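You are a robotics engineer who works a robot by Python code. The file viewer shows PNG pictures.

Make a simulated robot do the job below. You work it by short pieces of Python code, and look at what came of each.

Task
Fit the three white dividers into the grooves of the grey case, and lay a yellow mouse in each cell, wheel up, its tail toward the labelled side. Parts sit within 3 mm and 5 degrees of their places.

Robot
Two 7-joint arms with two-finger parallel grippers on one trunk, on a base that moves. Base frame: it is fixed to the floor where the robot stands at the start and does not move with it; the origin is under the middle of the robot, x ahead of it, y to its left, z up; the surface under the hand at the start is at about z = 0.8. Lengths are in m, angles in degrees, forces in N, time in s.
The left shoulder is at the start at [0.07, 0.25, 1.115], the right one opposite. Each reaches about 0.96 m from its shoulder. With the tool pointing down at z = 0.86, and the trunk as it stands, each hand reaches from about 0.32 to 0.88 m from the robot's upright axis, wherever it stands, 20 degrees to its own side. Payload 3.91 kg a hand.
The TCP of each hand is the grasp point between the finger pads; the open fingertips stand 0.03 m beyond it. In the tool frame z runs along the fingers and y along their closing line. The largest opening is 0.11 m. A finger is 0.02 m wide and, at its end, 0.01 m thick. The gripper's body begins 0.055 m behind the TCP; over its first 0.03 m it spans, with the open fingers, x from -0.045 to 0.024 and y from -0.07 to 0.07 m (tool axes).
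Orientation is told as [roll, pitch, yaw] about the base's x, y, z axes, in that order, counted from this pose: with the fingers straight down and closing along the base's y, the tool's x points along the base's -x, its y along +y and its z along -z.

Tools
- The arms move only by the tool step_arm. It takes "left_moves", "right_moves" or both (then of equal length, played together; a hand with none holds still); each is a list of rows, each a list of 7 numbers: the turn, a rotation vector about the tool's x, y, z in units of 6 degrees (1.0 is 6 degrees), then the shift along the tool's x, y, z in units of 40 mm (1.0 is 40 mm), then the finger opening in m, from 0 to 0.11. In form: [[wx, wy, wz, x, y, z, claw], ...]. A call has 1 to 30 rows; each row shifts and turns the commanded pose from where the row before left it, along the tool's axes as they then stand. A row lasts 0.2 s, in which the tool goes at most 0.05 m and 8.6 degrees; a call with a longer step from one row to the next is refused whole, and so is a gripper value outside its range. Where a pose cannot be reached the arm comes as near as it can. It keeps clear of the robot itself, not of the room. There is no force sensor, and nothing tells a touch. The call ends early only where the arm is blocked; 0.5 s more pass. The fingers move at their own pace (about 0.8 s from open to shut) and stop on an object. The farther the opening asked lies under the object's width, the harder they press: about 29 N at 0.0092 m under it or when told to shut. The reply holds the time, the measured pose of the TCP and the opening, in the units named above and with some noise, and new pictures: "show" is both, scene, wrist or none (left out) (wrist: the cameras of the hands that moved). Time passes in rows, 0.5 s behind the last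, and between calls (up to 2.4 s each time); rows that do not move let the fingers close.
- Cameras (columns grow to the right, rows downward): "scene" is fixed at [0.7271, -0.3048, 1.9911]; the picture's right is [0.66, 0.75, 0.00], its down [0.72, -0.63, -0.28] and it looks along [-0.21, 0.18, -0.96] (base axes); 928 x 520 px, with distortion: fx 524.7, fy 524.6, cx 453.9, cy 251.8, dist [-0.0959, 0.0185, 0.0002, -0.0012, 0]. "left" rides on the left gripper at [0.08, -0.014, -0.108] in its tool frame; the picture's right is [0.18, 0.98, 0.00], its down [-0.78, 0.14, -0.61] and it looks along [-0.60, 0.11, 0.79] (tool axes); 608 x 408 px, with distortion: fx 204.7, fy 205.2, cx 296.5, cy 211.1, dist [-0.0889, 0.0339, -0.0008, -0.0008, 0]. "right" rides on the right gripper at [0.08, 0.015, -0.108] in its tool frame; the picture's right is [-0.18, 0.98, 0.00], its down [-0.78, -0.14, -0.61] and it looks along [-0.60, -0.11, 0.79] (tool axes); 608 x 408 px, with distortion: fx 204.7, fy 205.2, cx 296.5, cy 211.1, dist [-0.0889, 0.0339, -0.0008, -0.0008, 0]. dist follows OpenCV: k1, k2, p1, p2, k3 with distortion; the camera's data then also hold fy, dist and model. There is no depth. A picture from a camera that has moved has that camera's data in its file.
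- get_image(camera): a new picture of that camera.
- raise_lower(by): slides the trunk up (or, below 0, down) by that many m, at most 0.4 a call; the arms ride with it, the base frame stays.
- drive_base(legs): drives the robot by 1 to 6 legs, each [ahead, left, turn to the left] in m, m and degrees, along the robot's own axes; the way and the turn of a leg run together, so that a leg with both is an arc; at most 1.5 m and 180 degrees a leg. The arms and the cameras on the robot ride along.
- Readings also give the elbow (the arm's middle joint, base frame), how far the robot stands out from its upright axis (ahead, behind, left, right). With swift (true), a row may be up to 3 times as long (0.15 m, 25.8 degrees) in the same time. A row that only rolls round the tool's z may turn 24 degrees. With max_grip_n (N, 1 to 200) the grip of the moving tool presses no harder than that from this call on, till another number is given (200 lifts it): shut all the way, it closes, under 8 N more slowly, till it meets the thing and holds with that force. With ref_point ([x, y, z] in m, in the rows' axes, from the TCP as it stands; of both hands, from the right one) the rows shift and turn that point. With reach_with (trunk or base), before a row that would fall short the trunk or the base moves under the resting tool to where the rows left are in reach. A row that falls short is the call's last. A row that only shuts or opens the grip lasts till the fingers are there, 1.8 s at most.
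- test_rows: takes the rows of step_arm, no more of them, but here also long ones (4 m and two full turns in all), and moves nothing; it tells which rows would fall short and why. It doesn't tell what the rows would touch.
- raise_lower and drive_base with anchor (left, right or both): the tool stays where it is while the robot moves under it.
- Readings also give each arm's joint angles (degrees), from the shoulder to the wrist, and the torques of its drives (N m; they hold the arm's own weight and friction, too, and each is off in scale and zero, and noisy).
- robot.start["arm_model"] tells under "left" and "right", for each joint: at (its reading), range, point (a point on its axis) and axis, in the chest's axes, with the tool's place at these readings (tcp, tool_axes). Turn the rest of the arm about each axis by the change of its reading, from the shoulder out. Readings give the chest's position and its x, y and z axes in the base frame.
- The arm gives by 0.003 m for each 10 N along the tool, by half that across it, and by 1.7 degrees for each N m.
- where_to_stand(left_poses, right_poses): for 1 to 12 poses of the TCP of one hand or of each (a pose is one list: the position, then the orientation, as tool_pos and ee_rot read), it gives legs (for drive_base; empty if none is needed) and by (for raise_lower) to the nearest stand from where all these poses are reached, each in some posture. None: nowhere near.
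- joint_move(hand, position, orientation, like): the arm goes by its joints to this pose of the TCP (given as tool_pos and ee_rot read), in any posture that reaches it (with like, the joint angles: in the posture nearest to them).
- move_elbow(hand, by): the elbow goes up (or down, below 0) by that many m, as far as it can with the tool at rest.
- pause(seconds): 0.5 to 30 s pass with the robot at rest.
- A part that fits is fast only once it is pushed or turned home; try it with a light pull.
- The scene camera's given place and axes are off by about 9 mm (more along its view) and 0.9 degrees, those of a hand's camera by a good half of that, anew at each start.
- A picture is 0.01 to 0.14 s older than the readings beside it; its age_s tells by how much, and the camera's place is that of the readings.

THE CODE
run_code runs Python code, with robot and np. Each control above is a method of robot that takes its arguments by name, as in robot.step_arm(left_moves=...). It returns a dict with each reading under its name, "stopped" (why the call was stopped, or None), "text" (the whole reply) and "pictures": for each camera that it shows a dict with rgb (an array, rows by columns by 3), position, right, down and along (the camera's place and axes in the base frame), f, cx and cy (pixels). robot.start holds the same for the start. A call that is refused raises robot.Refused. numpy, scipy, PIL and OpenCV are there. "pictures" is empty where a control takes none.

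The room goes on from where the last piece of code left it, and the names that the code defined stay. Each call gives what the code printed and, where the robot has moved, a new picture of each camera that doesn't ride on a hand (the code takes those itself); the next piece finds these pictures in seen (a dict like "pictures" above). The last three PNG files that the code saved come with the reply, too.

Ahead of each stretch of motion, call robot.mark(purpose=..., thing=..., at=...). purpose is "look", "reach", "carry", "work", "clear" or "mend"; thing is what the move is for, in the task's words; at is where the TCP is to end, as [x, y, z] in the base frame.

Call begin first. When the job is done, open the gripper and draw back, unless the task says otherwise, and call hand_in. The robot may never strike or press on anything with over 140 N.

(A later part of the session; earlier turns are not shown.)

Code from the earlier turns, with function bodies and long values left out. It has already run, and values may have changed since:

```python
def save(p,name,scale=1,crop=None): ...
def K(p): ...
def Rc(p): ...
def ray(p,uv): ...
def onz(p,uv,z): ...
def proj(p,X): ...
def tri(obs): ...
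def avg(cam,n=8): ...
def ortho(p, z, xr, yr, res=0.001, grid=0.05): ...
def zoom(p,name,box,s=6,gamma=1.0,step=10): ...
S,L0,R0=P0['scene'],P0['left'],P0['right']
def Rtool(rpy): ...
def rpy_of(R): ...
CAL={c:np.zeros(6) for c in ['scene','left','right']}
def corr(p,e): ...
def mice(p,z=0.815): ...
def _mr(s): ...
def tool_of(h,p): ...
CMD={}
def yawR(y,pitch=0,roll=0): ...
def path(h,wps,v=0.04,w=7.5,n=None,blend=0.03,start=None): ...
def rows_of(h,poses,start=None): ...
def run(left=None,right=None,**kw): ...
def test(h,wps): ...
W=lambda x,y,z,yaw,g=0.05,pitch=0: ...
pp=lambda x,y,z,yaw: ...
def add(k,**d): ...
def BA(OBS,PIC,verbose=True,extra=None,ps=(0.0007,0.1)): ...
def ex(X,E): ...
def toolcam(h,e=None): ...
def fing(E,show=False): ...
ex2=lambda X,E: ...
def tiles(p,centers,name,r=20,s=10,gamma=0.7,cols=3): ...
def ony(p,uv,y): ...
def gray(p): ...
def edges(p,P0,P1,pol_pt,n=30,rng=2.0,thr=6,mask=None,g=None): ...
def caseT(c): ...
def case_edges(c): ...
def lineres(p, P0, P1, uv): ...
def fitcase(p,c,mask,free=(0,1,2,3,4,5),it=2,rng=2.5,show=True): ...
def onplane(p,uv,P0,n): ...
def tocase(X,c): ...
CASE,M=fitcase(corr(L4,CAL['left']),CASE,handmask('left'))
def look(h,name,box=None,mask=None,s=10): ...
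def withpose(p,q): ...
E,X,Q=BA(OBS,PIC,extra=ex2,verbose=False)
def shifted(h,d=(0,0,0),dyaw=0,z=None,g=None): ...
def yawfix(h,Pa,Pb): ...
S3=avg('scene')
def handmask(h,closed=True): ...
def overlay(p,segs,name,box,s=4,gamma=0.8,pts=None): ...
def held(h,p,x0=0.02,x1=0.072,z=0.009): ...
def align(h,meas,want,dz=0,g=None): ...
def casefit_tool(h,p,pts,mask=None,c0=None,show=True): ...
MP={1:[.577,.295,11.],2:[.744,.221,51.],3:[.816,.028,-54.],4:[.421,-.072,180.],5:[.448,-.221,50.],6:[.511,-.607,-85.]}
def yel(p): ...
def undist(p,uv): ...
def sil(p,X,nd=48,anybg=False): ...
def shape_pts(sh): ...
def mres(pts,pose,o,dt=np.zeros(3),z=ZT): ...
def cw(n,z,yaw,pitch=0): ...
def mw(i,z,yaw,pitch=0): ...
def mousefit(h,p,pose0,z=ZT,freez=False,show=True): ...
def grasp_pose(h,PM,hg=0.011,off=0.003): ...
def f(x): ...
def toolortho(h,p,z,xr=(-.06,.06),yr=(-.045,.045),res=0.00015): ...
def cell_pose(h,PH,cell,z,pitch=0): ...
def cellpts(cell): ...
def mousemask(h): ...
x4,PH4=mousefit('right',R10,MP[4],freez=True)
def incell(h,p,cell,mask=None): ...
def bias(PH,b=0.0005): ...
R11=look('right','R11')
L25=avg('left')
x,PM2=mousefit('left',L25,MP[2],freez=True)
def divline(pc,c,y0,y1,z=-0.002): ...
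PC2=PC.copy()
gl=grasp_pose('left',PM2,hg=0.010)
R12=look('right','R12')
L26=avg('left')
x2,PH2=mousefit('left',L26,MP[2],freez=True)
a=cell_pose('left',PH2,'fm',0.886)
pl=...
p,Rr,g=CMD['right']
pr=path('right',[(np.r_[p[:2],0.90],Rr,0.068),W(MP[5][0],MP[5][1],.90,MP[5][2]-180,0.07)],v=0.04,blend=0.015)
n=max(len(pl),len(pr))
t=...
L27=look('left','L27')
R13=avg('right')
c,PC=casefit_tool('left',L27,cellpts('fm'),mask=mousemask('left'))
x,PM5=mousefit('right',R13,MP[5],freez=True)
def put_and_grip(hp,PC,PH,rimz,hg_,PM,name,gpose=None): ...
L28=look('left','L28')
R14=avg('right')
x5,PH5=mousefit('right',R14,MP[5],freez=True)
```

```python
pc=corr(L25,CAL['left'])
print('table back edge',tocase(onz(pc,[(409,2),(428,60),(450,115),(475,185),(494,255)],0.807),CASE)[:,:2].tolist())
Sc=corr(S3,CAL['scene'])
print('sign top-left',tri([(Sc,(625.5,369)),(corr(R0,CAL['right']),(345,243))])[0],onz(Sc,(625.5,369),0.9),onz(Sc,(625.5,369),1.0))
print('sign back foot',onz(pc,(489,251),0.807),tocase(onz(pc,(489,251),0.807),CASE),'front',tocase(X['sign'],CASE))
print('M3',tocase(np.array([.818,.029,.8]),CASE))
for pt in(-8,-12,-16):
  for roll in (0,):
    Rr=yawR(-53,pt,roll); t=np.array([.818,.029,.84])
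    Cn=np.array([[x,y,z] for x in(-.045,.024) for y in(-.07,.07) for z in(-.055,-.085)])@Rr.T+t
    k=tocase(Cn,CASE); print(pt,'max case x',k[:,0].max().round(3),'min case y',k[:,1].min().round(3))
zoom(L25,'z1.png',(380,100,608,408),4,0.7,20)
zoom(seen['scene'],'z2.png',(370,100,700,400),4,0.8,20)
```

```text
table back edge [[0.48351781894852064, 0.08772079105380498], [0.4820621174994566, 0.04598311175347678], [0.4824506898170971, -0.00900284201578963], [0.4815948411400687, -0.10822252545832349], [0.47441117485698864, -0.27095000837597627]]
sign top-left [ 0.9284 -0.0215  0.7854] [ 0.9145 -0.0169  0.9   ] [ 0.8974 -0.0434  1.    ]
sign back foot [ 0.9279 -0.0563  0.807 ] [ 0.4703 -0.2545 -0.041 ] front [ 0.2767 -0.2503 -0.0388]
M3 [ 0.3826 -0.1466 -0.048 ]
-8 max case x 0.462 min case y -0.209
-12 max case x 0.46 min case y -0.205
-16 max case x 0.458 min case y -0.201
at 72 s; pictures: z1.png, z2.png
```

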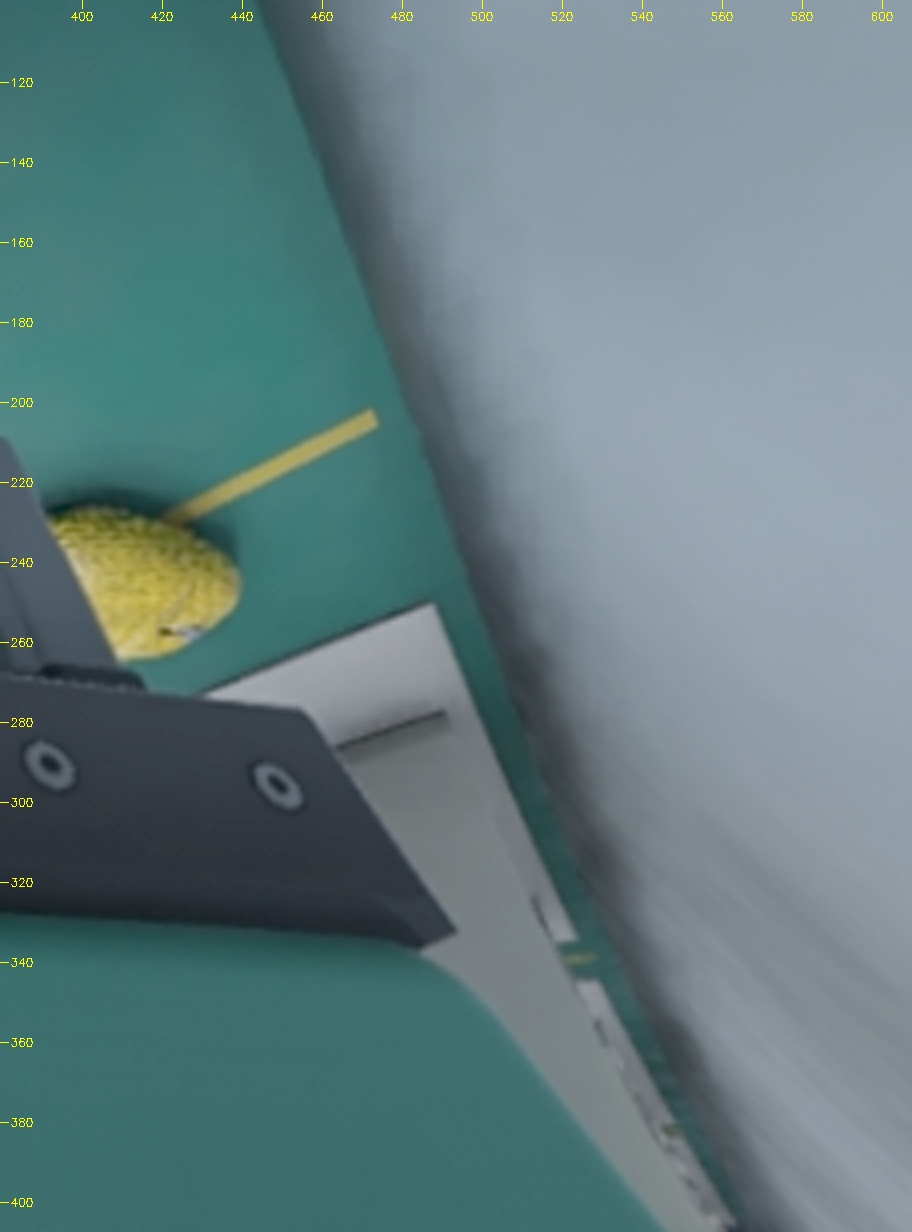

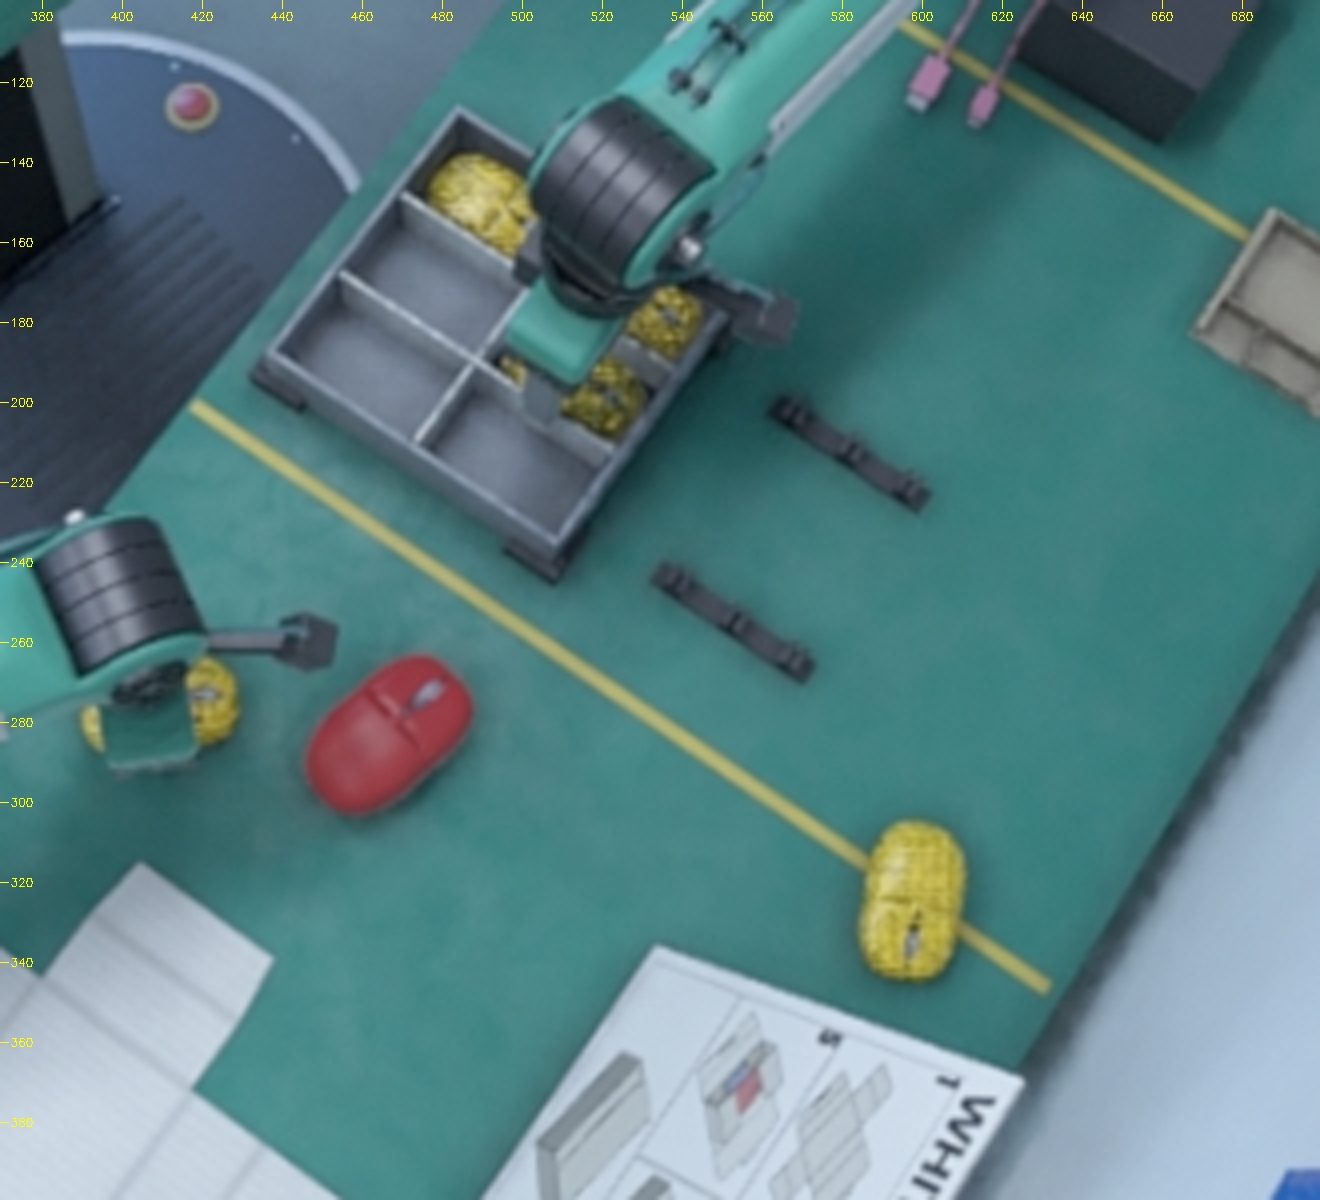

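```python
R3_=yawR(-53,-10); tip3=np.array([MP[3][0],MP[3][1],0.815])-0.003*np.array([np.cos(np.radians(-53)),np.sin(np.radians(-53)),0])
hov=tip3-R3_@np.array([0,0,0.025+0.055])
p,Rr,g=CMD['left']
pl=path('left',[(np.r_[p[:2],0.90],Rr,0.068),(np.array([.74,.06,.91]),yawR(-70,-8),0.07),(hov,R3_,0.07)],v=0.035,w=8,blend=0.015)
a=cell_pose('right',PH5,'nm',0.888); p,Rr,g=CMD['right']
pr=path('right',[(np.r_[p[:2],0.88],Rr,0),(np.r_[p[:2]+(a[0]-p)[:2]*.12,0.902],Rr,0),(np.r_[a[0][:2],0.902],a[1],0),a],v=0.028,blend=0.015,n=len(pl))
print(len(pl),len(pr),hov)
t=robot.test_rows(left_moves=rows_of('left',pl),right_moves=rows_of('right',pr))['text']; print(t)
assert t=='every row is in reach'
robot.mark(purpose='carry',thing='fourth yellow mouse, to the near middle cell',at=[round(a[0][0],4),round(a[0][1],4),0.872])
r=run(left=pl,right=pr)
R15=look('right','R15'); L29=avg('left'); save(L29,'z1.png',2)
c,PC=casefit_tool('right',R15,cellpts('nm'),mask=mousemask('right'))
pc=corr(R15,CAL['right'])
print('A top',divline(pc,c,-.088,-.04),divline(pc,c,-.026,.026),divline(pc,c,.04,.088))
x3,PM3=mousefit('left',L29,MP[3],freez=True); mousefit('left',L29,MP[3])
zoom(R15,'z2.png',(120,40,380,170),5,0.55)
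```

```text
17 17 [0.808  0.0424 0.8938]
every row is in reach
left t=76.2 cmd [0.808  0.0424 0.8938] [  0. -10. -53.] | cam-err mm [-0.3 -1.1  1.4] rpy [  0.    -9.99 -53.23] | read [ 0.6 -0.4  2.1] [0.0, -9.9, -53.2] grip 0.0691
   q [83.2, 4.5, -76.7, 40.2, 78.9, -83.4, -18.8] tq [25.62, -0.43, 9.57, 3.14, -0.05, 0.1, 0.18]
right t=76.2 cmd [0.3614 0.074  0.888 ] [   0.      0.   -166.32] | cam-err mm [-0.7 -2.2 -0.9] rpy [   0.09   -0.15 -166.47] | read [-1.  -1.   1.5] [0.1, -0.1, -166.4] grip 0.0531
   q [88.1, 7.0, -94.1, 117.9, -93.8, 87.2, 97.5] tq [18.03, 0.21, 8.95, 1.69, -0.28, 0.07, -0.2]
score 89 [0, 0, 23, 23, 3, 1, 20, 19] case [ 0.413   0.0848 13.0859  0.8467] pts in tool
 [[ 0.0485 -0.0005  0.0403]
 [ 0.0035 -0.0008  0.0404]
 [-0.0415 -0.0012  0.0405]]
A top [-1.2415  1.4134] [-1.3  1.3] [-1.4931  1.2062]
left mouse [  0.8175   0.0289 -54.0628   0.8061] n 82 rms mm 0.25 
 nose/centre/tail in tool (mm) [[-44.4, -0.3, 98.3], [-0.1, 0.4, 90.5], [44.2, 1.0, 82.7]]
left mouse [  0.8181   0.0283 -54.3808] n 82 rms mm 0.27 
 nose/centre/tail in tool (mm) [[-45.0, -0.4, 100.1], [-0.7, 0.5, 92.2], [43.6, 1.4, 84.4]]
at 76 s; pictures: scene, l.png, z1.png, z2.png
```

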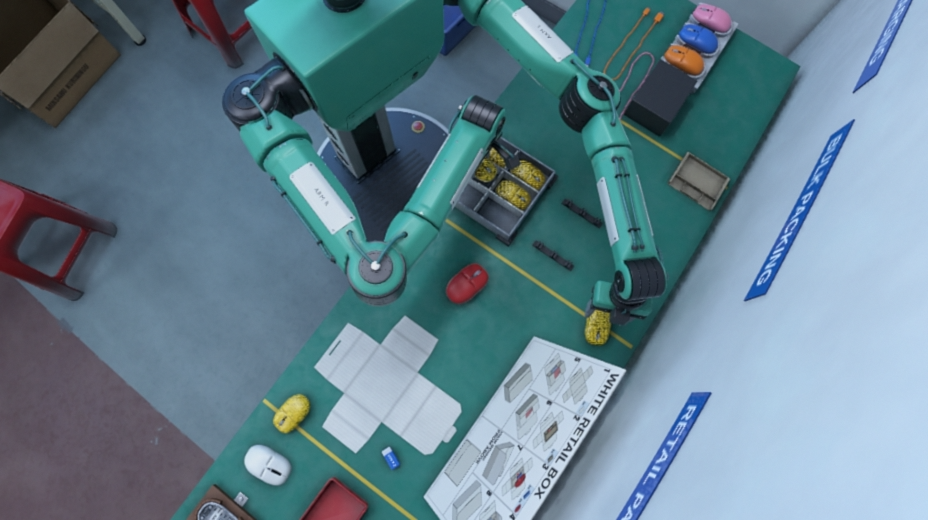

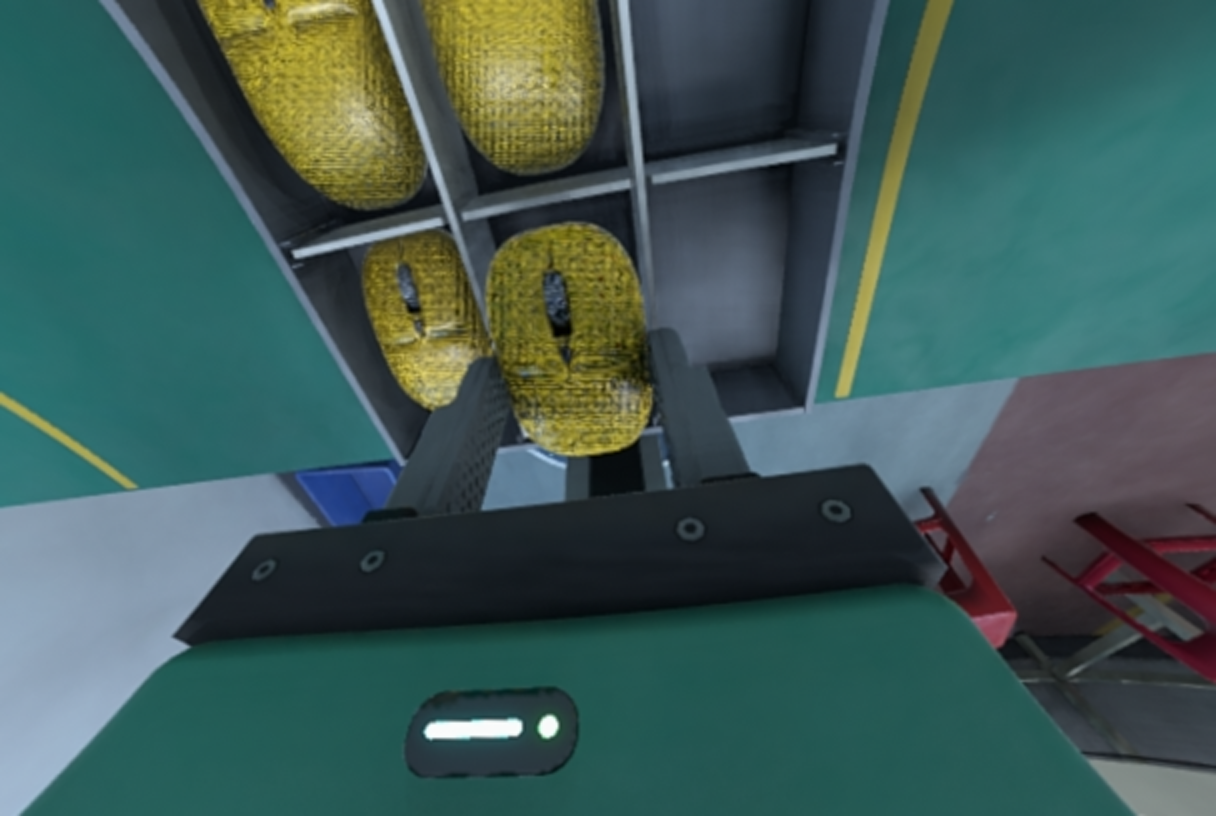

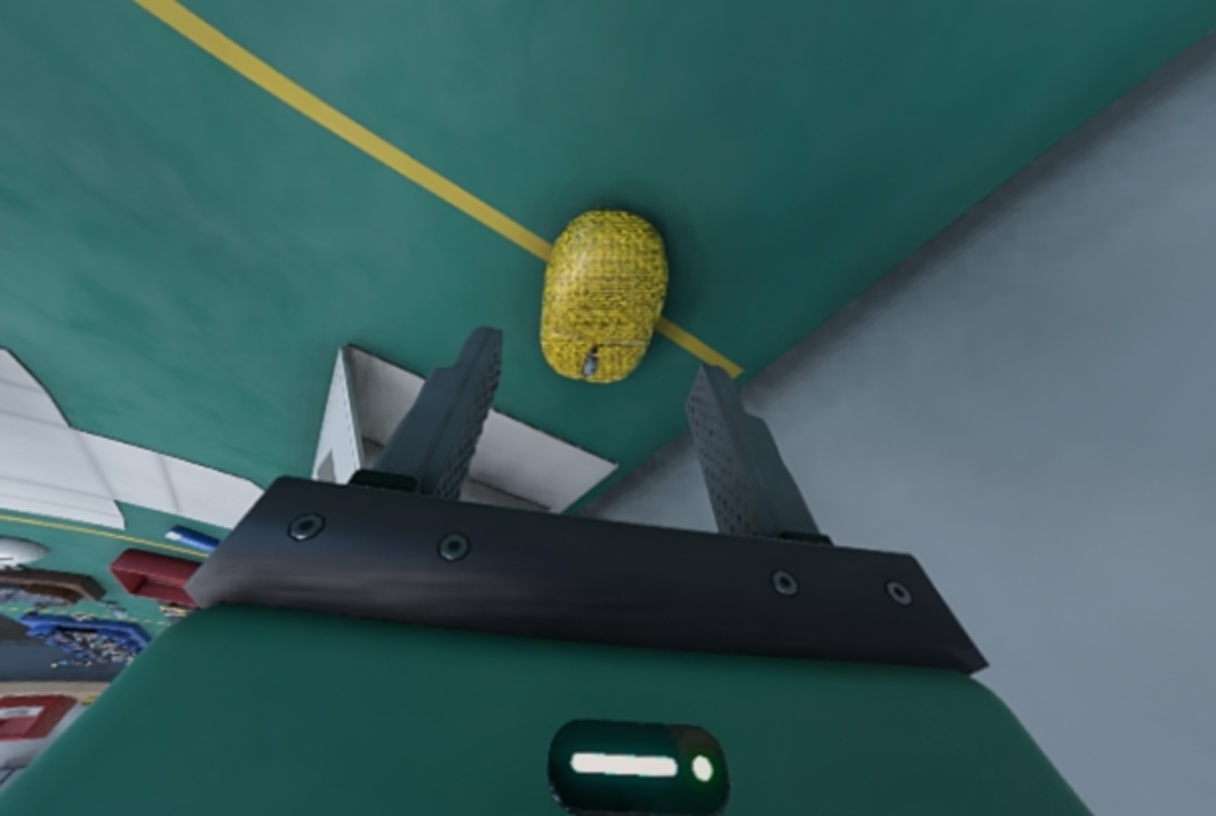

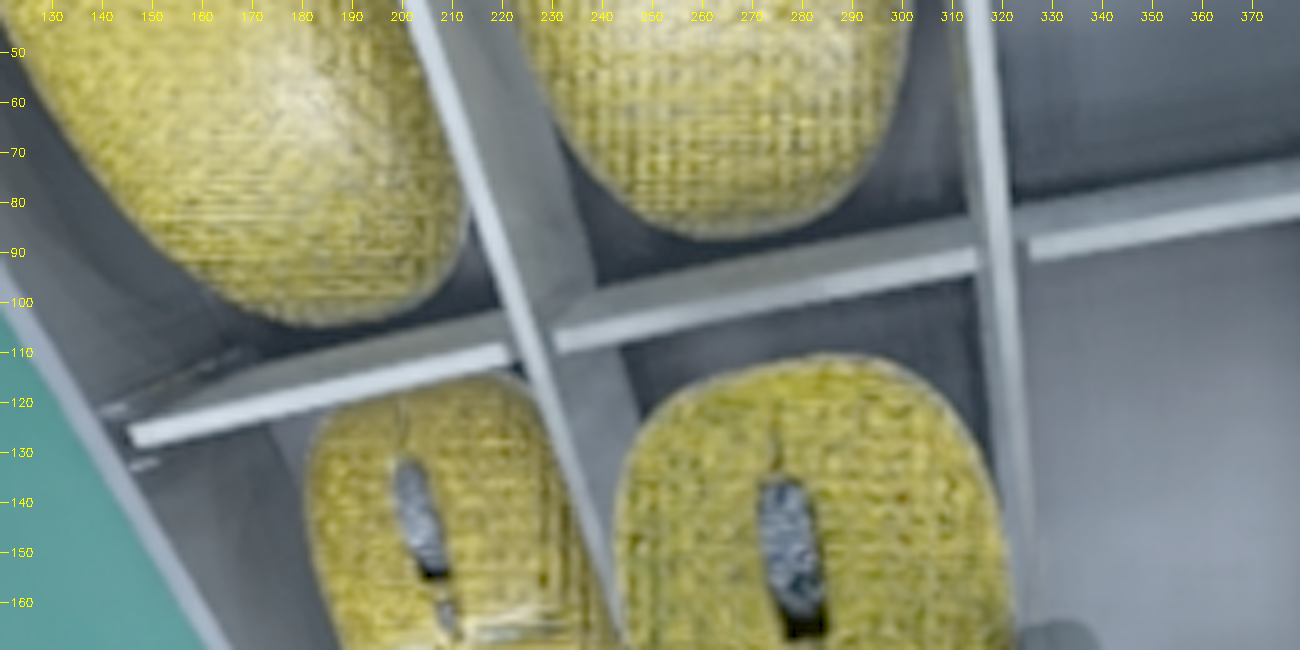

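```python
p,Rr,g=CMD['left']; Mw=p+PM3@Rr.T; d=Mw[0]-Mw[2]; hd=np.degrees(np.arctan2(d[1],d[0])); d/=np.linalg.norm(d); print(Mw[1],hd)
Rg=yawR(hd,-10); tip=Mw[1]-0.002*d; tip[2]=0.8158
g3=(tip-Rg@np.array([0,0.0002,0.025]),Rg,0.066); print(g3[0])
r=put_and_grip('right',PC,PH5,0.0249,'left',None,'fourth yellow mouse, into the near middle cell',gpose=g3)
R16=look('right','R16'); L30=avg('left'); save(L30,'z1.png',2)
incell('right',R16,'nm')
x3,PH3=mousefit('left',L30,x3[:3],freez=True); mousefit('left',L30,x3[:3],z=0.8075)
save(np.hstack([toolortho('right',R15,0.0355-0.025,xr=(-.06,.06),yr=(-.04,.04)),(255*(toolortho('right',R16,0.0644-0.025,xr=(-.06,.06),yr=(-.04,.04))/255.)**.7).astype(np.uint8),toolortho('left',L30,0.024,xr=(-.06,.06),yr=(-.04,.04))]),'z2.png')
```

```text
[0.8178 0.03   0.8047] -53.830853187800855
[0.8139 0.035  0.8404]
turn 0.19 shift [  1.6   1.2 -15.5]
left t=79.7 cmd [0.8139 0.035  0.8404] [  0.   -10.   -53.83] | cam-err mm [-1.1 -1.9  1.9] rpy [ -0.16 -10.01 -53.78] | read [ 0.6 -1.   2.9] [0.0, -9.9, -53.8] grip 0.0534
   q [79.7, 1.0, -76.5, 33.6, 77.0, -79.3, -22.7] tq [26.07, -0.67, 8.82, 3.16, -0.08, 0.11, 0.2]
right t=79.7 cmd [0.363  0.0752 0.8725] [   0.      0.   -166.13] | cam-err mm [-0.6 -0.2  0. ] rpy [   0.12   -0.25 -166.33] | read [-1.3 -1.   1.6] [0.0, -0.2, -166.4] grip 0.0681
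   q [86.9, 6.8, -95.4, 117.2, -95.5, 86.4, 97.2] tq [18.09, -0.56, 9.46, 1.77, -0.26, 0.07, -0.24]
nm offset mm [-2.3  1.4] yaw 0.2 inliers 66 of 96
left mouse [  0.8163   0.0287 -54.0587   0.807 ] n 80 rms mm 0.26 
 nose/centre/tail in tool (mm) [[-43.8, 0.1, 43.6], [0.5, 0.3, 35.7], [44.9, 0.5, 27.9]]
left mouse [  0.8161   0.0289 -53.9014] n 83 rms mm 0.30 
 nose/centre/tail in tool (mm) [[-43.6, 0.2, 43.0], [0.8, 0.2, 35.2], [45.1, 0.3, 27.4]]
at 80 s; pictures: scene, l.png, z1.png, z2.png
```

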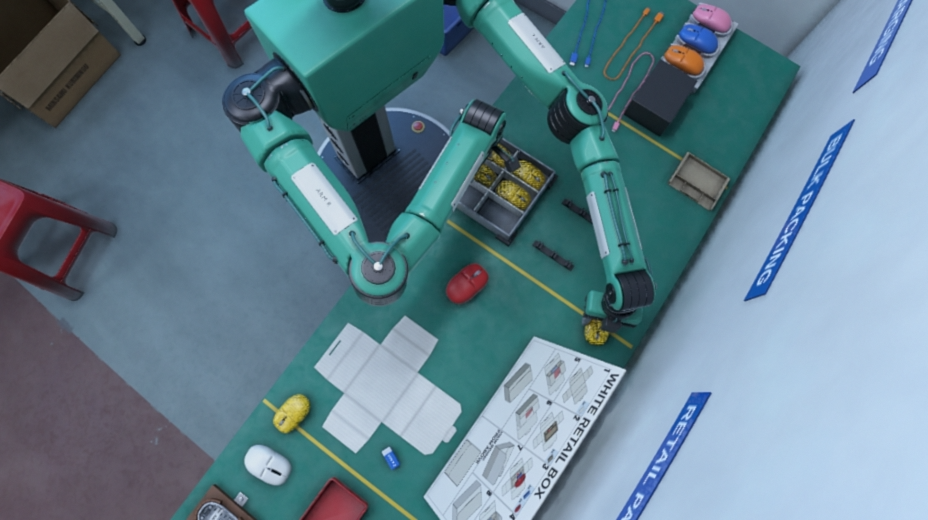

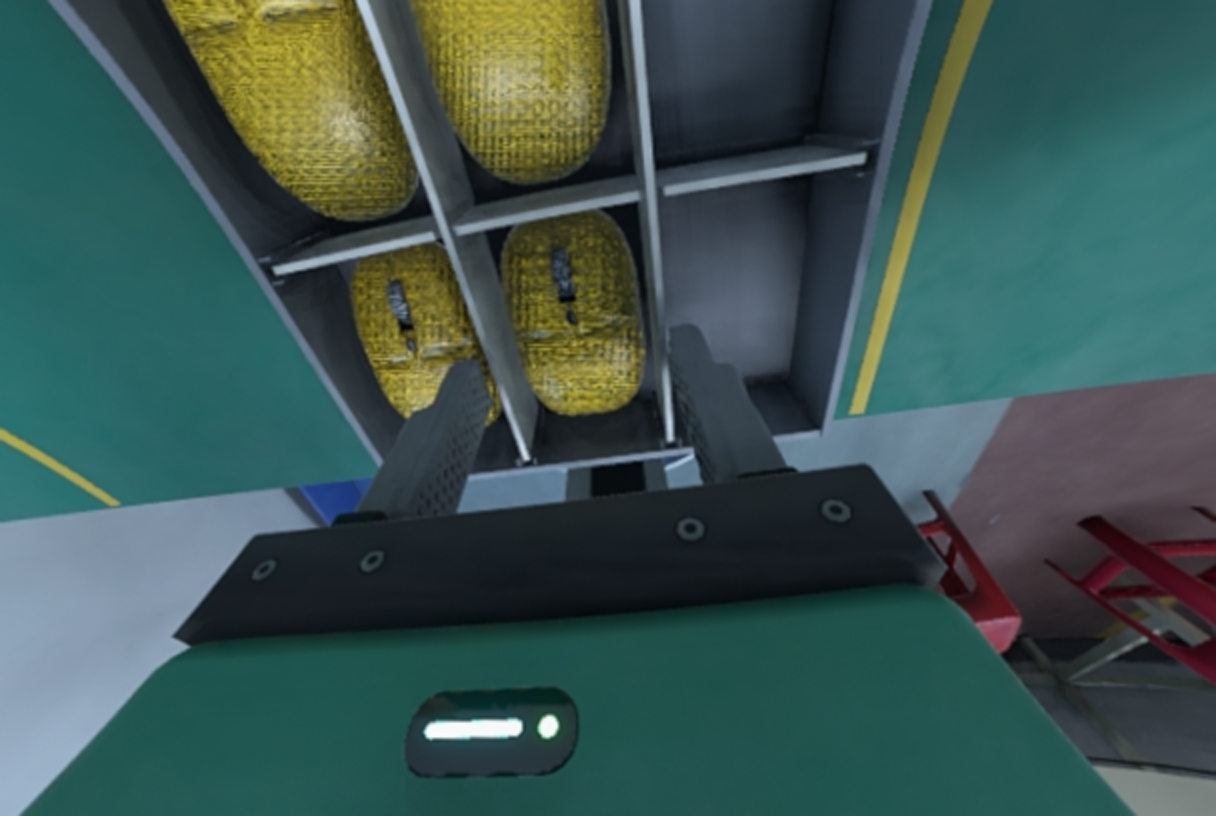

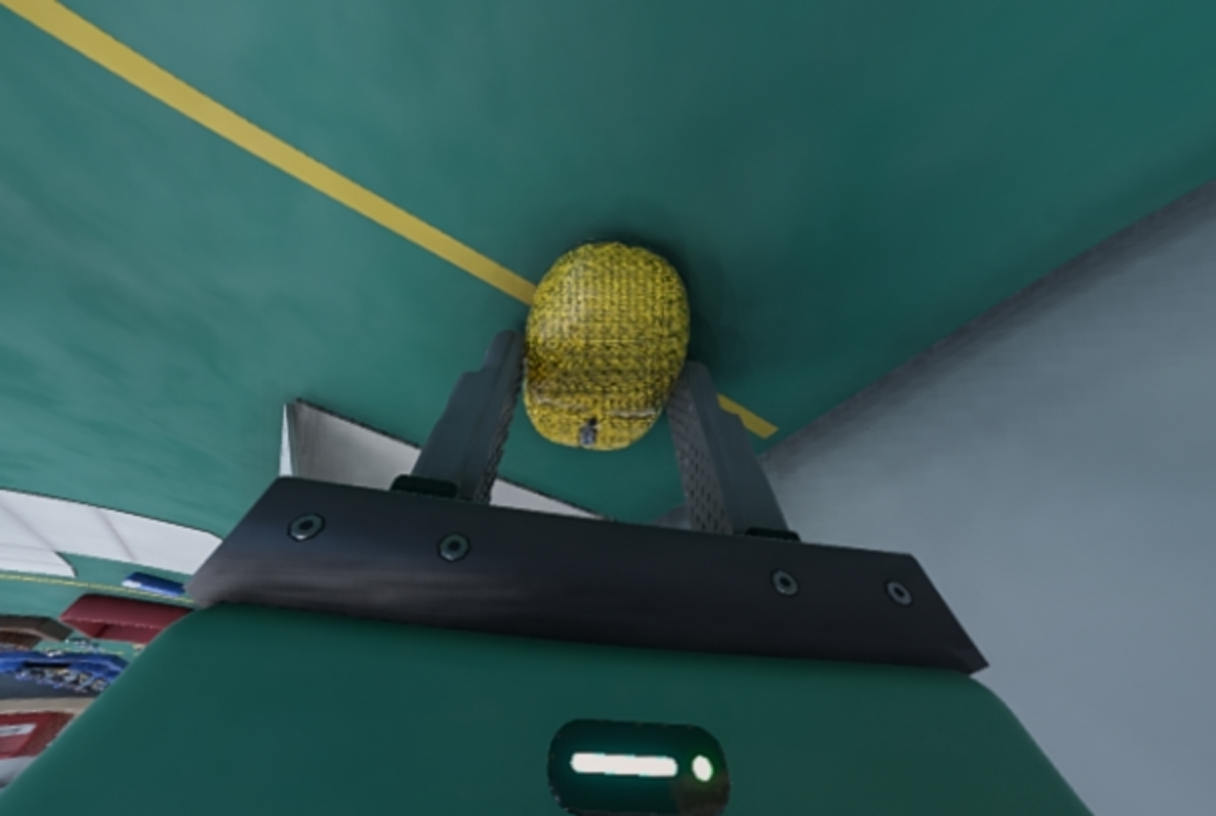

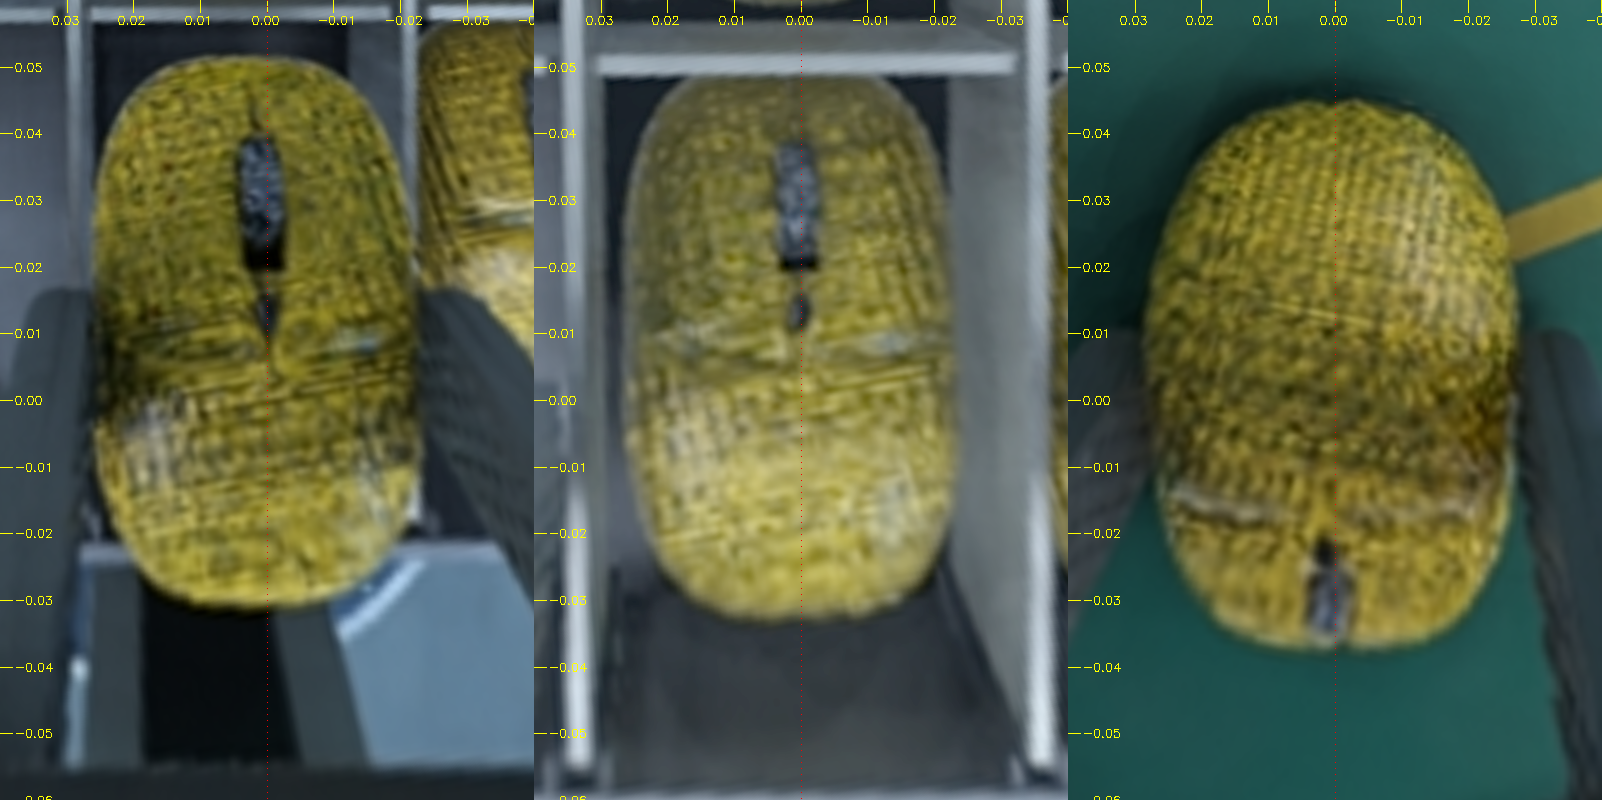

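```python
a=cell_pose('left',PH3,'fr',0.888); p,Rr,g=CMD['left']; print(a[0],rpy_of(a[1]))
p2,R2_,g2=CMD['right']
pr=path('right',[(np.r_[p2[:2],0.905],R2_,0.068),W(MP[6][0],MP[6][1],.90,MP[6][2],0.07)],v=0.043,blend=0.015)
pl=path('left',[(p+[-.005,.006,.035],Rr,0),(np.r_[p[:2]+(a[0]-p)[:2]*.15,0.903],yawR(-48,-10),0),(np.r_[a[0][:2],0.903],a[1],0),a],v=0.028,blend=0.015,n=len(pr)-1); pl+=[pl[-1]]
print(len(pl),len(pr))
t=robot.test_rows(left_moves=rows_of('left',pl),right_moves=rows_of('right',pr))['text']; print(t)
assert t=='every row is in reach'
robot.mark(purpose='carry',thing='fifth yellow mouse, to the far right cell',at=[round(a[0][0],4),round(a[0][1],4),0.874])
r=run(left=pl,right=pr)
L31=look('left','L31'); R17=avg('right'); save(R17,'z1.png',2)
c,PC=casefit_tool('left',L31,cellpts('fr'),mask=mousemask('left'))
pc=corr(L31,CAL['left'])
print('A top',divline(pc,c,-.088,-.04),divline(pc,c,-.026,.026),divline(pc,c,.04,.088))
x6,PM6=mousefit('right',R17,MP[6],freez=True); mousefit('right',R17,MP[6])
save(np.hstack([toolortho('left',p_,0.024,xr=(-.06,.06),yr=(-.04,.04)) for p_ in (L30,L31)]),'z2.png')
```

```text
[0.4709 0.0325 0.888 ] [ -0.     -10.      13.2972]
19 19
every row is in reach
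left t=84.7 cmd [0.4709 0.0325 0.888 ] [  0.  -10.   13.3] | cam-err mm [-0.3 -0.6  2.1] rpy [ 0.13 -9.86 13.19] | read [-1.4 -0.1  2.9] [0.1, -9.9, 13.2] grip 0.0534
   q [76.8, 24.0, -82.3, 118.3, 70.6, -100.3, 104.6] tq [18.39, 0.15, 13.22, 2.52, -0.21, -0.2, 0.09]
right t=84.7 cmd [ 0.5118 -0.6126  0.9   ] [  0.     0.   -83.49] | cam-err mm [-1.8 -2.5  0.4] rpy [ -0.09   0.17 -83.73] | read [-3.2 -0.5  1.4] [-0.2, 0.3, -83.7] grip 0.0695
   q [87.2, 83.2, -90.0, 91.3, -90.3, 87.2, -88.3] tq [11.33, 1.06, 10.32, 0.95, -0.18, 0.13, -0.28]
score 77 [9, 9, 20, 19, 0, 0, 9, 11] case [ 0.4116  0.0848 13.191   0.8478] pts in tool
 [[-0.0422  0.      0.0503]
 [ 0.0022  0.      0.0426]
 [ 0.0465  0.      0.0349]]
A top [-1.8417  0.8091] [-1.8626  0.816 ] [-1.8916  0.8251]
right mouse [  0.5138  -0.6128 -83.6517   0.8051] n 85 rms mm 0.22 
 nose/centre/tail in tool (mm) [[-43.5, 4.2, 95.2], [1.5, 4.2, 95.3], [46.5, 4.1, 95.5]]
right mouse [  0.5138  -0.613  -83.593 ] n 85 rms mm 0.22 
 nose/centre/tail in tool (mm) [[-43.6, 4.2, 95.7], [1.4, 4.1, 95.9], [46.4, 4.0, 96.0]]
at 85 s; pictures: scene, l.png, z1.png, z2.png
```

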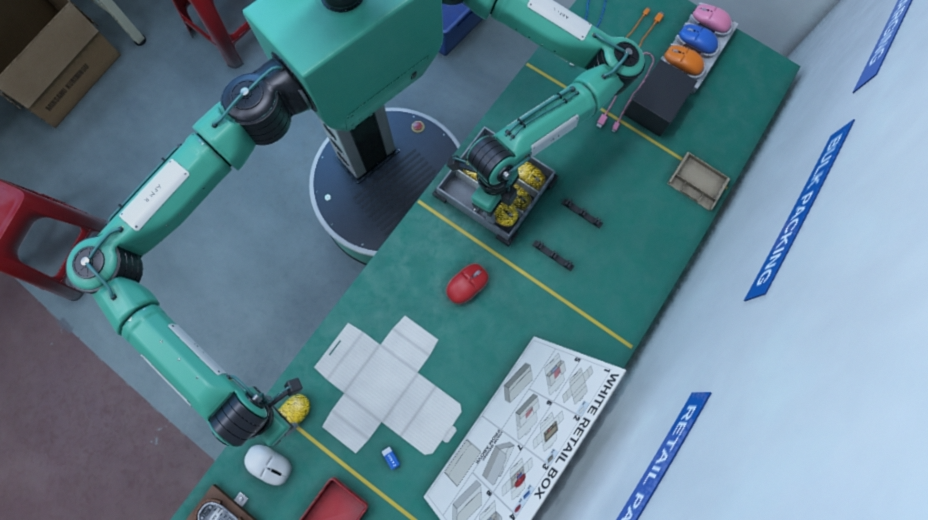

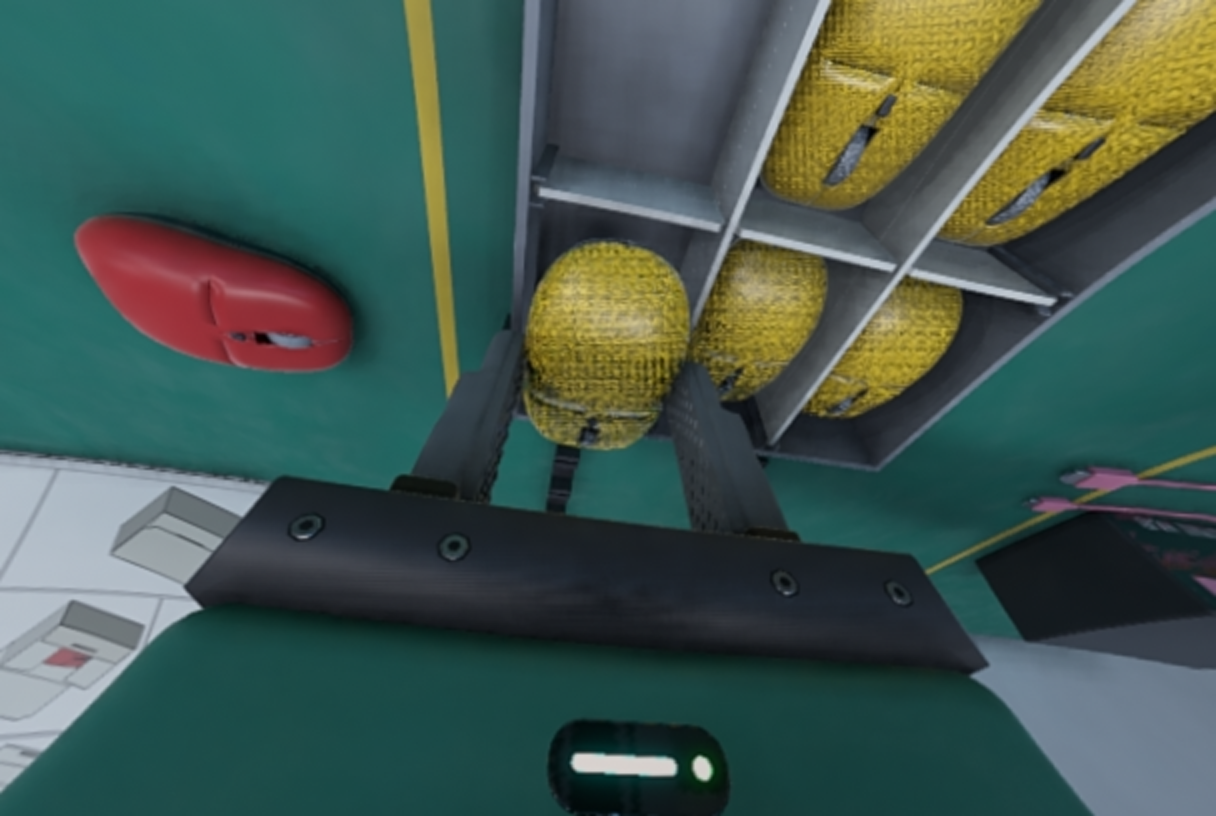

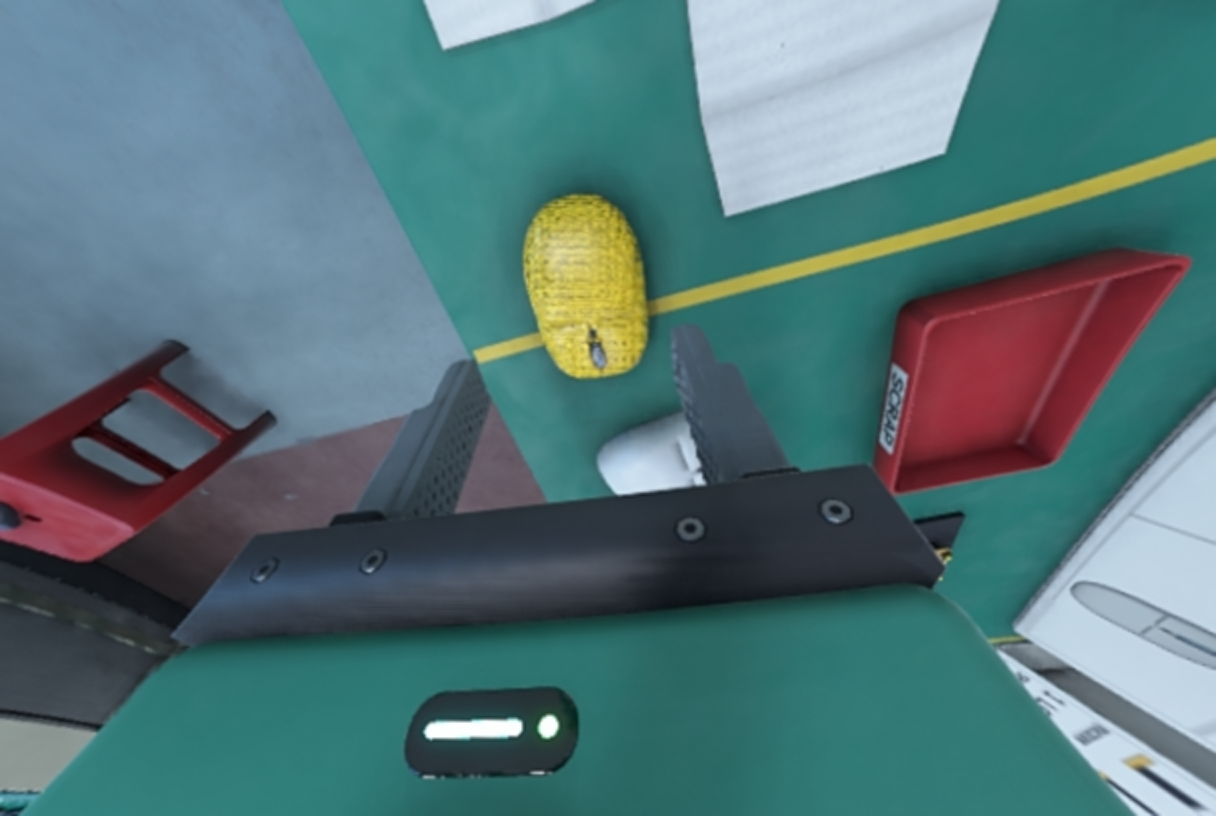

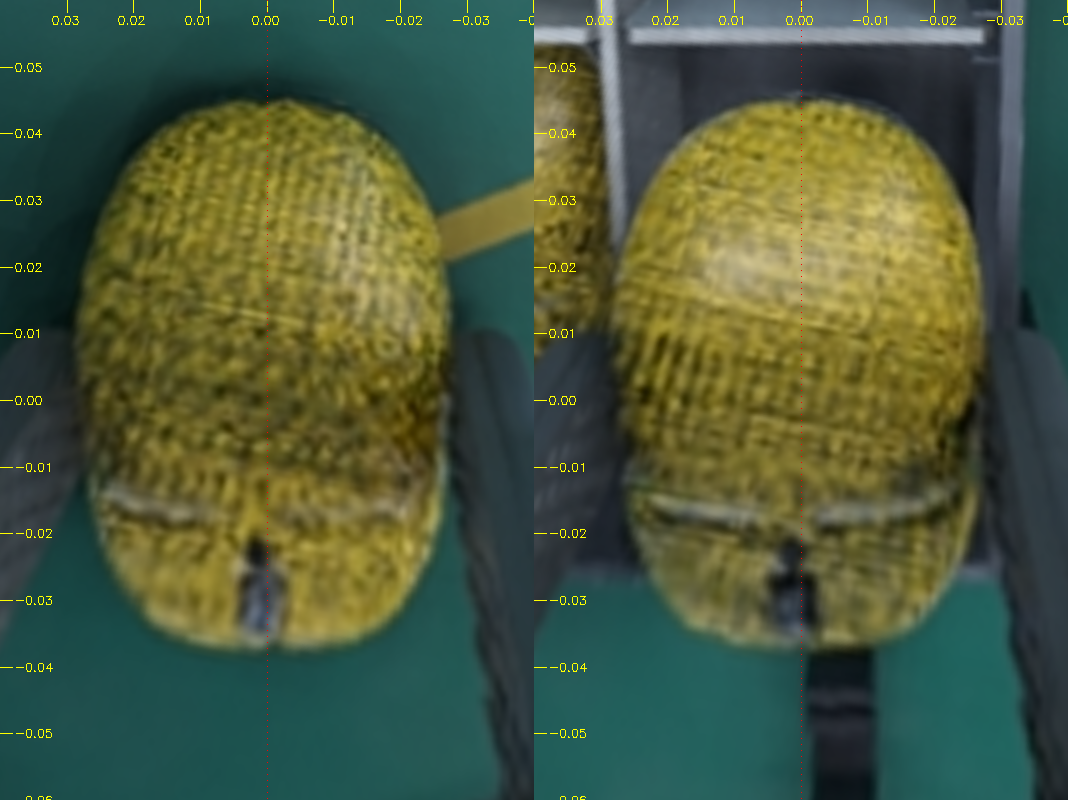

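```python
p,Rr,g=CMD['left']; zt=min((Rr@np.array([s*.01,0,.025]))[2] for s in(1,-1)); zr=(Rr@PC[1])[2]; dz=-(zt-zr-0.0013); print(dz)
r=put_and_grip('left',PC,PH3,PC[1,2]+dz,'right',PM6,'fifth yellow mouse, into the far right cell')
L32=look('left','L32'); R18=avg('right'); save(R18,'z1.png',2)
incell('left',L32,'fr')
x6,PH6=mousefit('right',R18,x6[:3],freez=True)
```

```text
-0.014699950291595466
turn 0.23 shift [ -0.   -0.3 -14.7]
turn 0.08 shift [  4.1   5.  -60.3]
left t=87.9 cmd [0.4709 0.0322 0.8733] [ -0.   -10.    13.53] | cam-err mm [ 0.3 -0.8  2.6] rpy [ -0.11 -10.23  13.34] | read [-0.1  0.1  3.6] [-0.3, -10.1, 13.3] grip 0.0683
   q [75.5, 24.1, -83.3, 118.2, 68.5, -99.2, 104.6] tq [17.87, 0.25, 13.21, 2.82, -0.28, -0.1, 0.19]
right t=87.9 cmd [ 0.5159 -0.6076  0.8397] [  0.     0.   -83.41] | cam-err mm [-3.8 -0.5  0.4] rpy [ -0.07   0.07 -83.72] | read [-4.1 -2.1  2.3] [0.1, 0.1, -83.6] grip 0.053
   q [81.4, 81.7, -92.2, 90.3, -91.4, 79.2, -87.6] tq [10.54, 3.21, 9.25, 1.05, -0.19, 0.21, -0.19]
fr offset mm [ 0.7 -0.1] yaw 1.7 inliers 44 of 96
right mouse [  0.5119  -0.612  -82.9809   0.8047] n 81 rms mm 0.27 
 nose/centre/tail in tool (mm) [[-48.9, 0.1, 35.3], [-3.9, -0.5, 35.4], [41.1, -1.1, 35.4]]
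at 88 s; pictures: scene, l.png, z1.png
```

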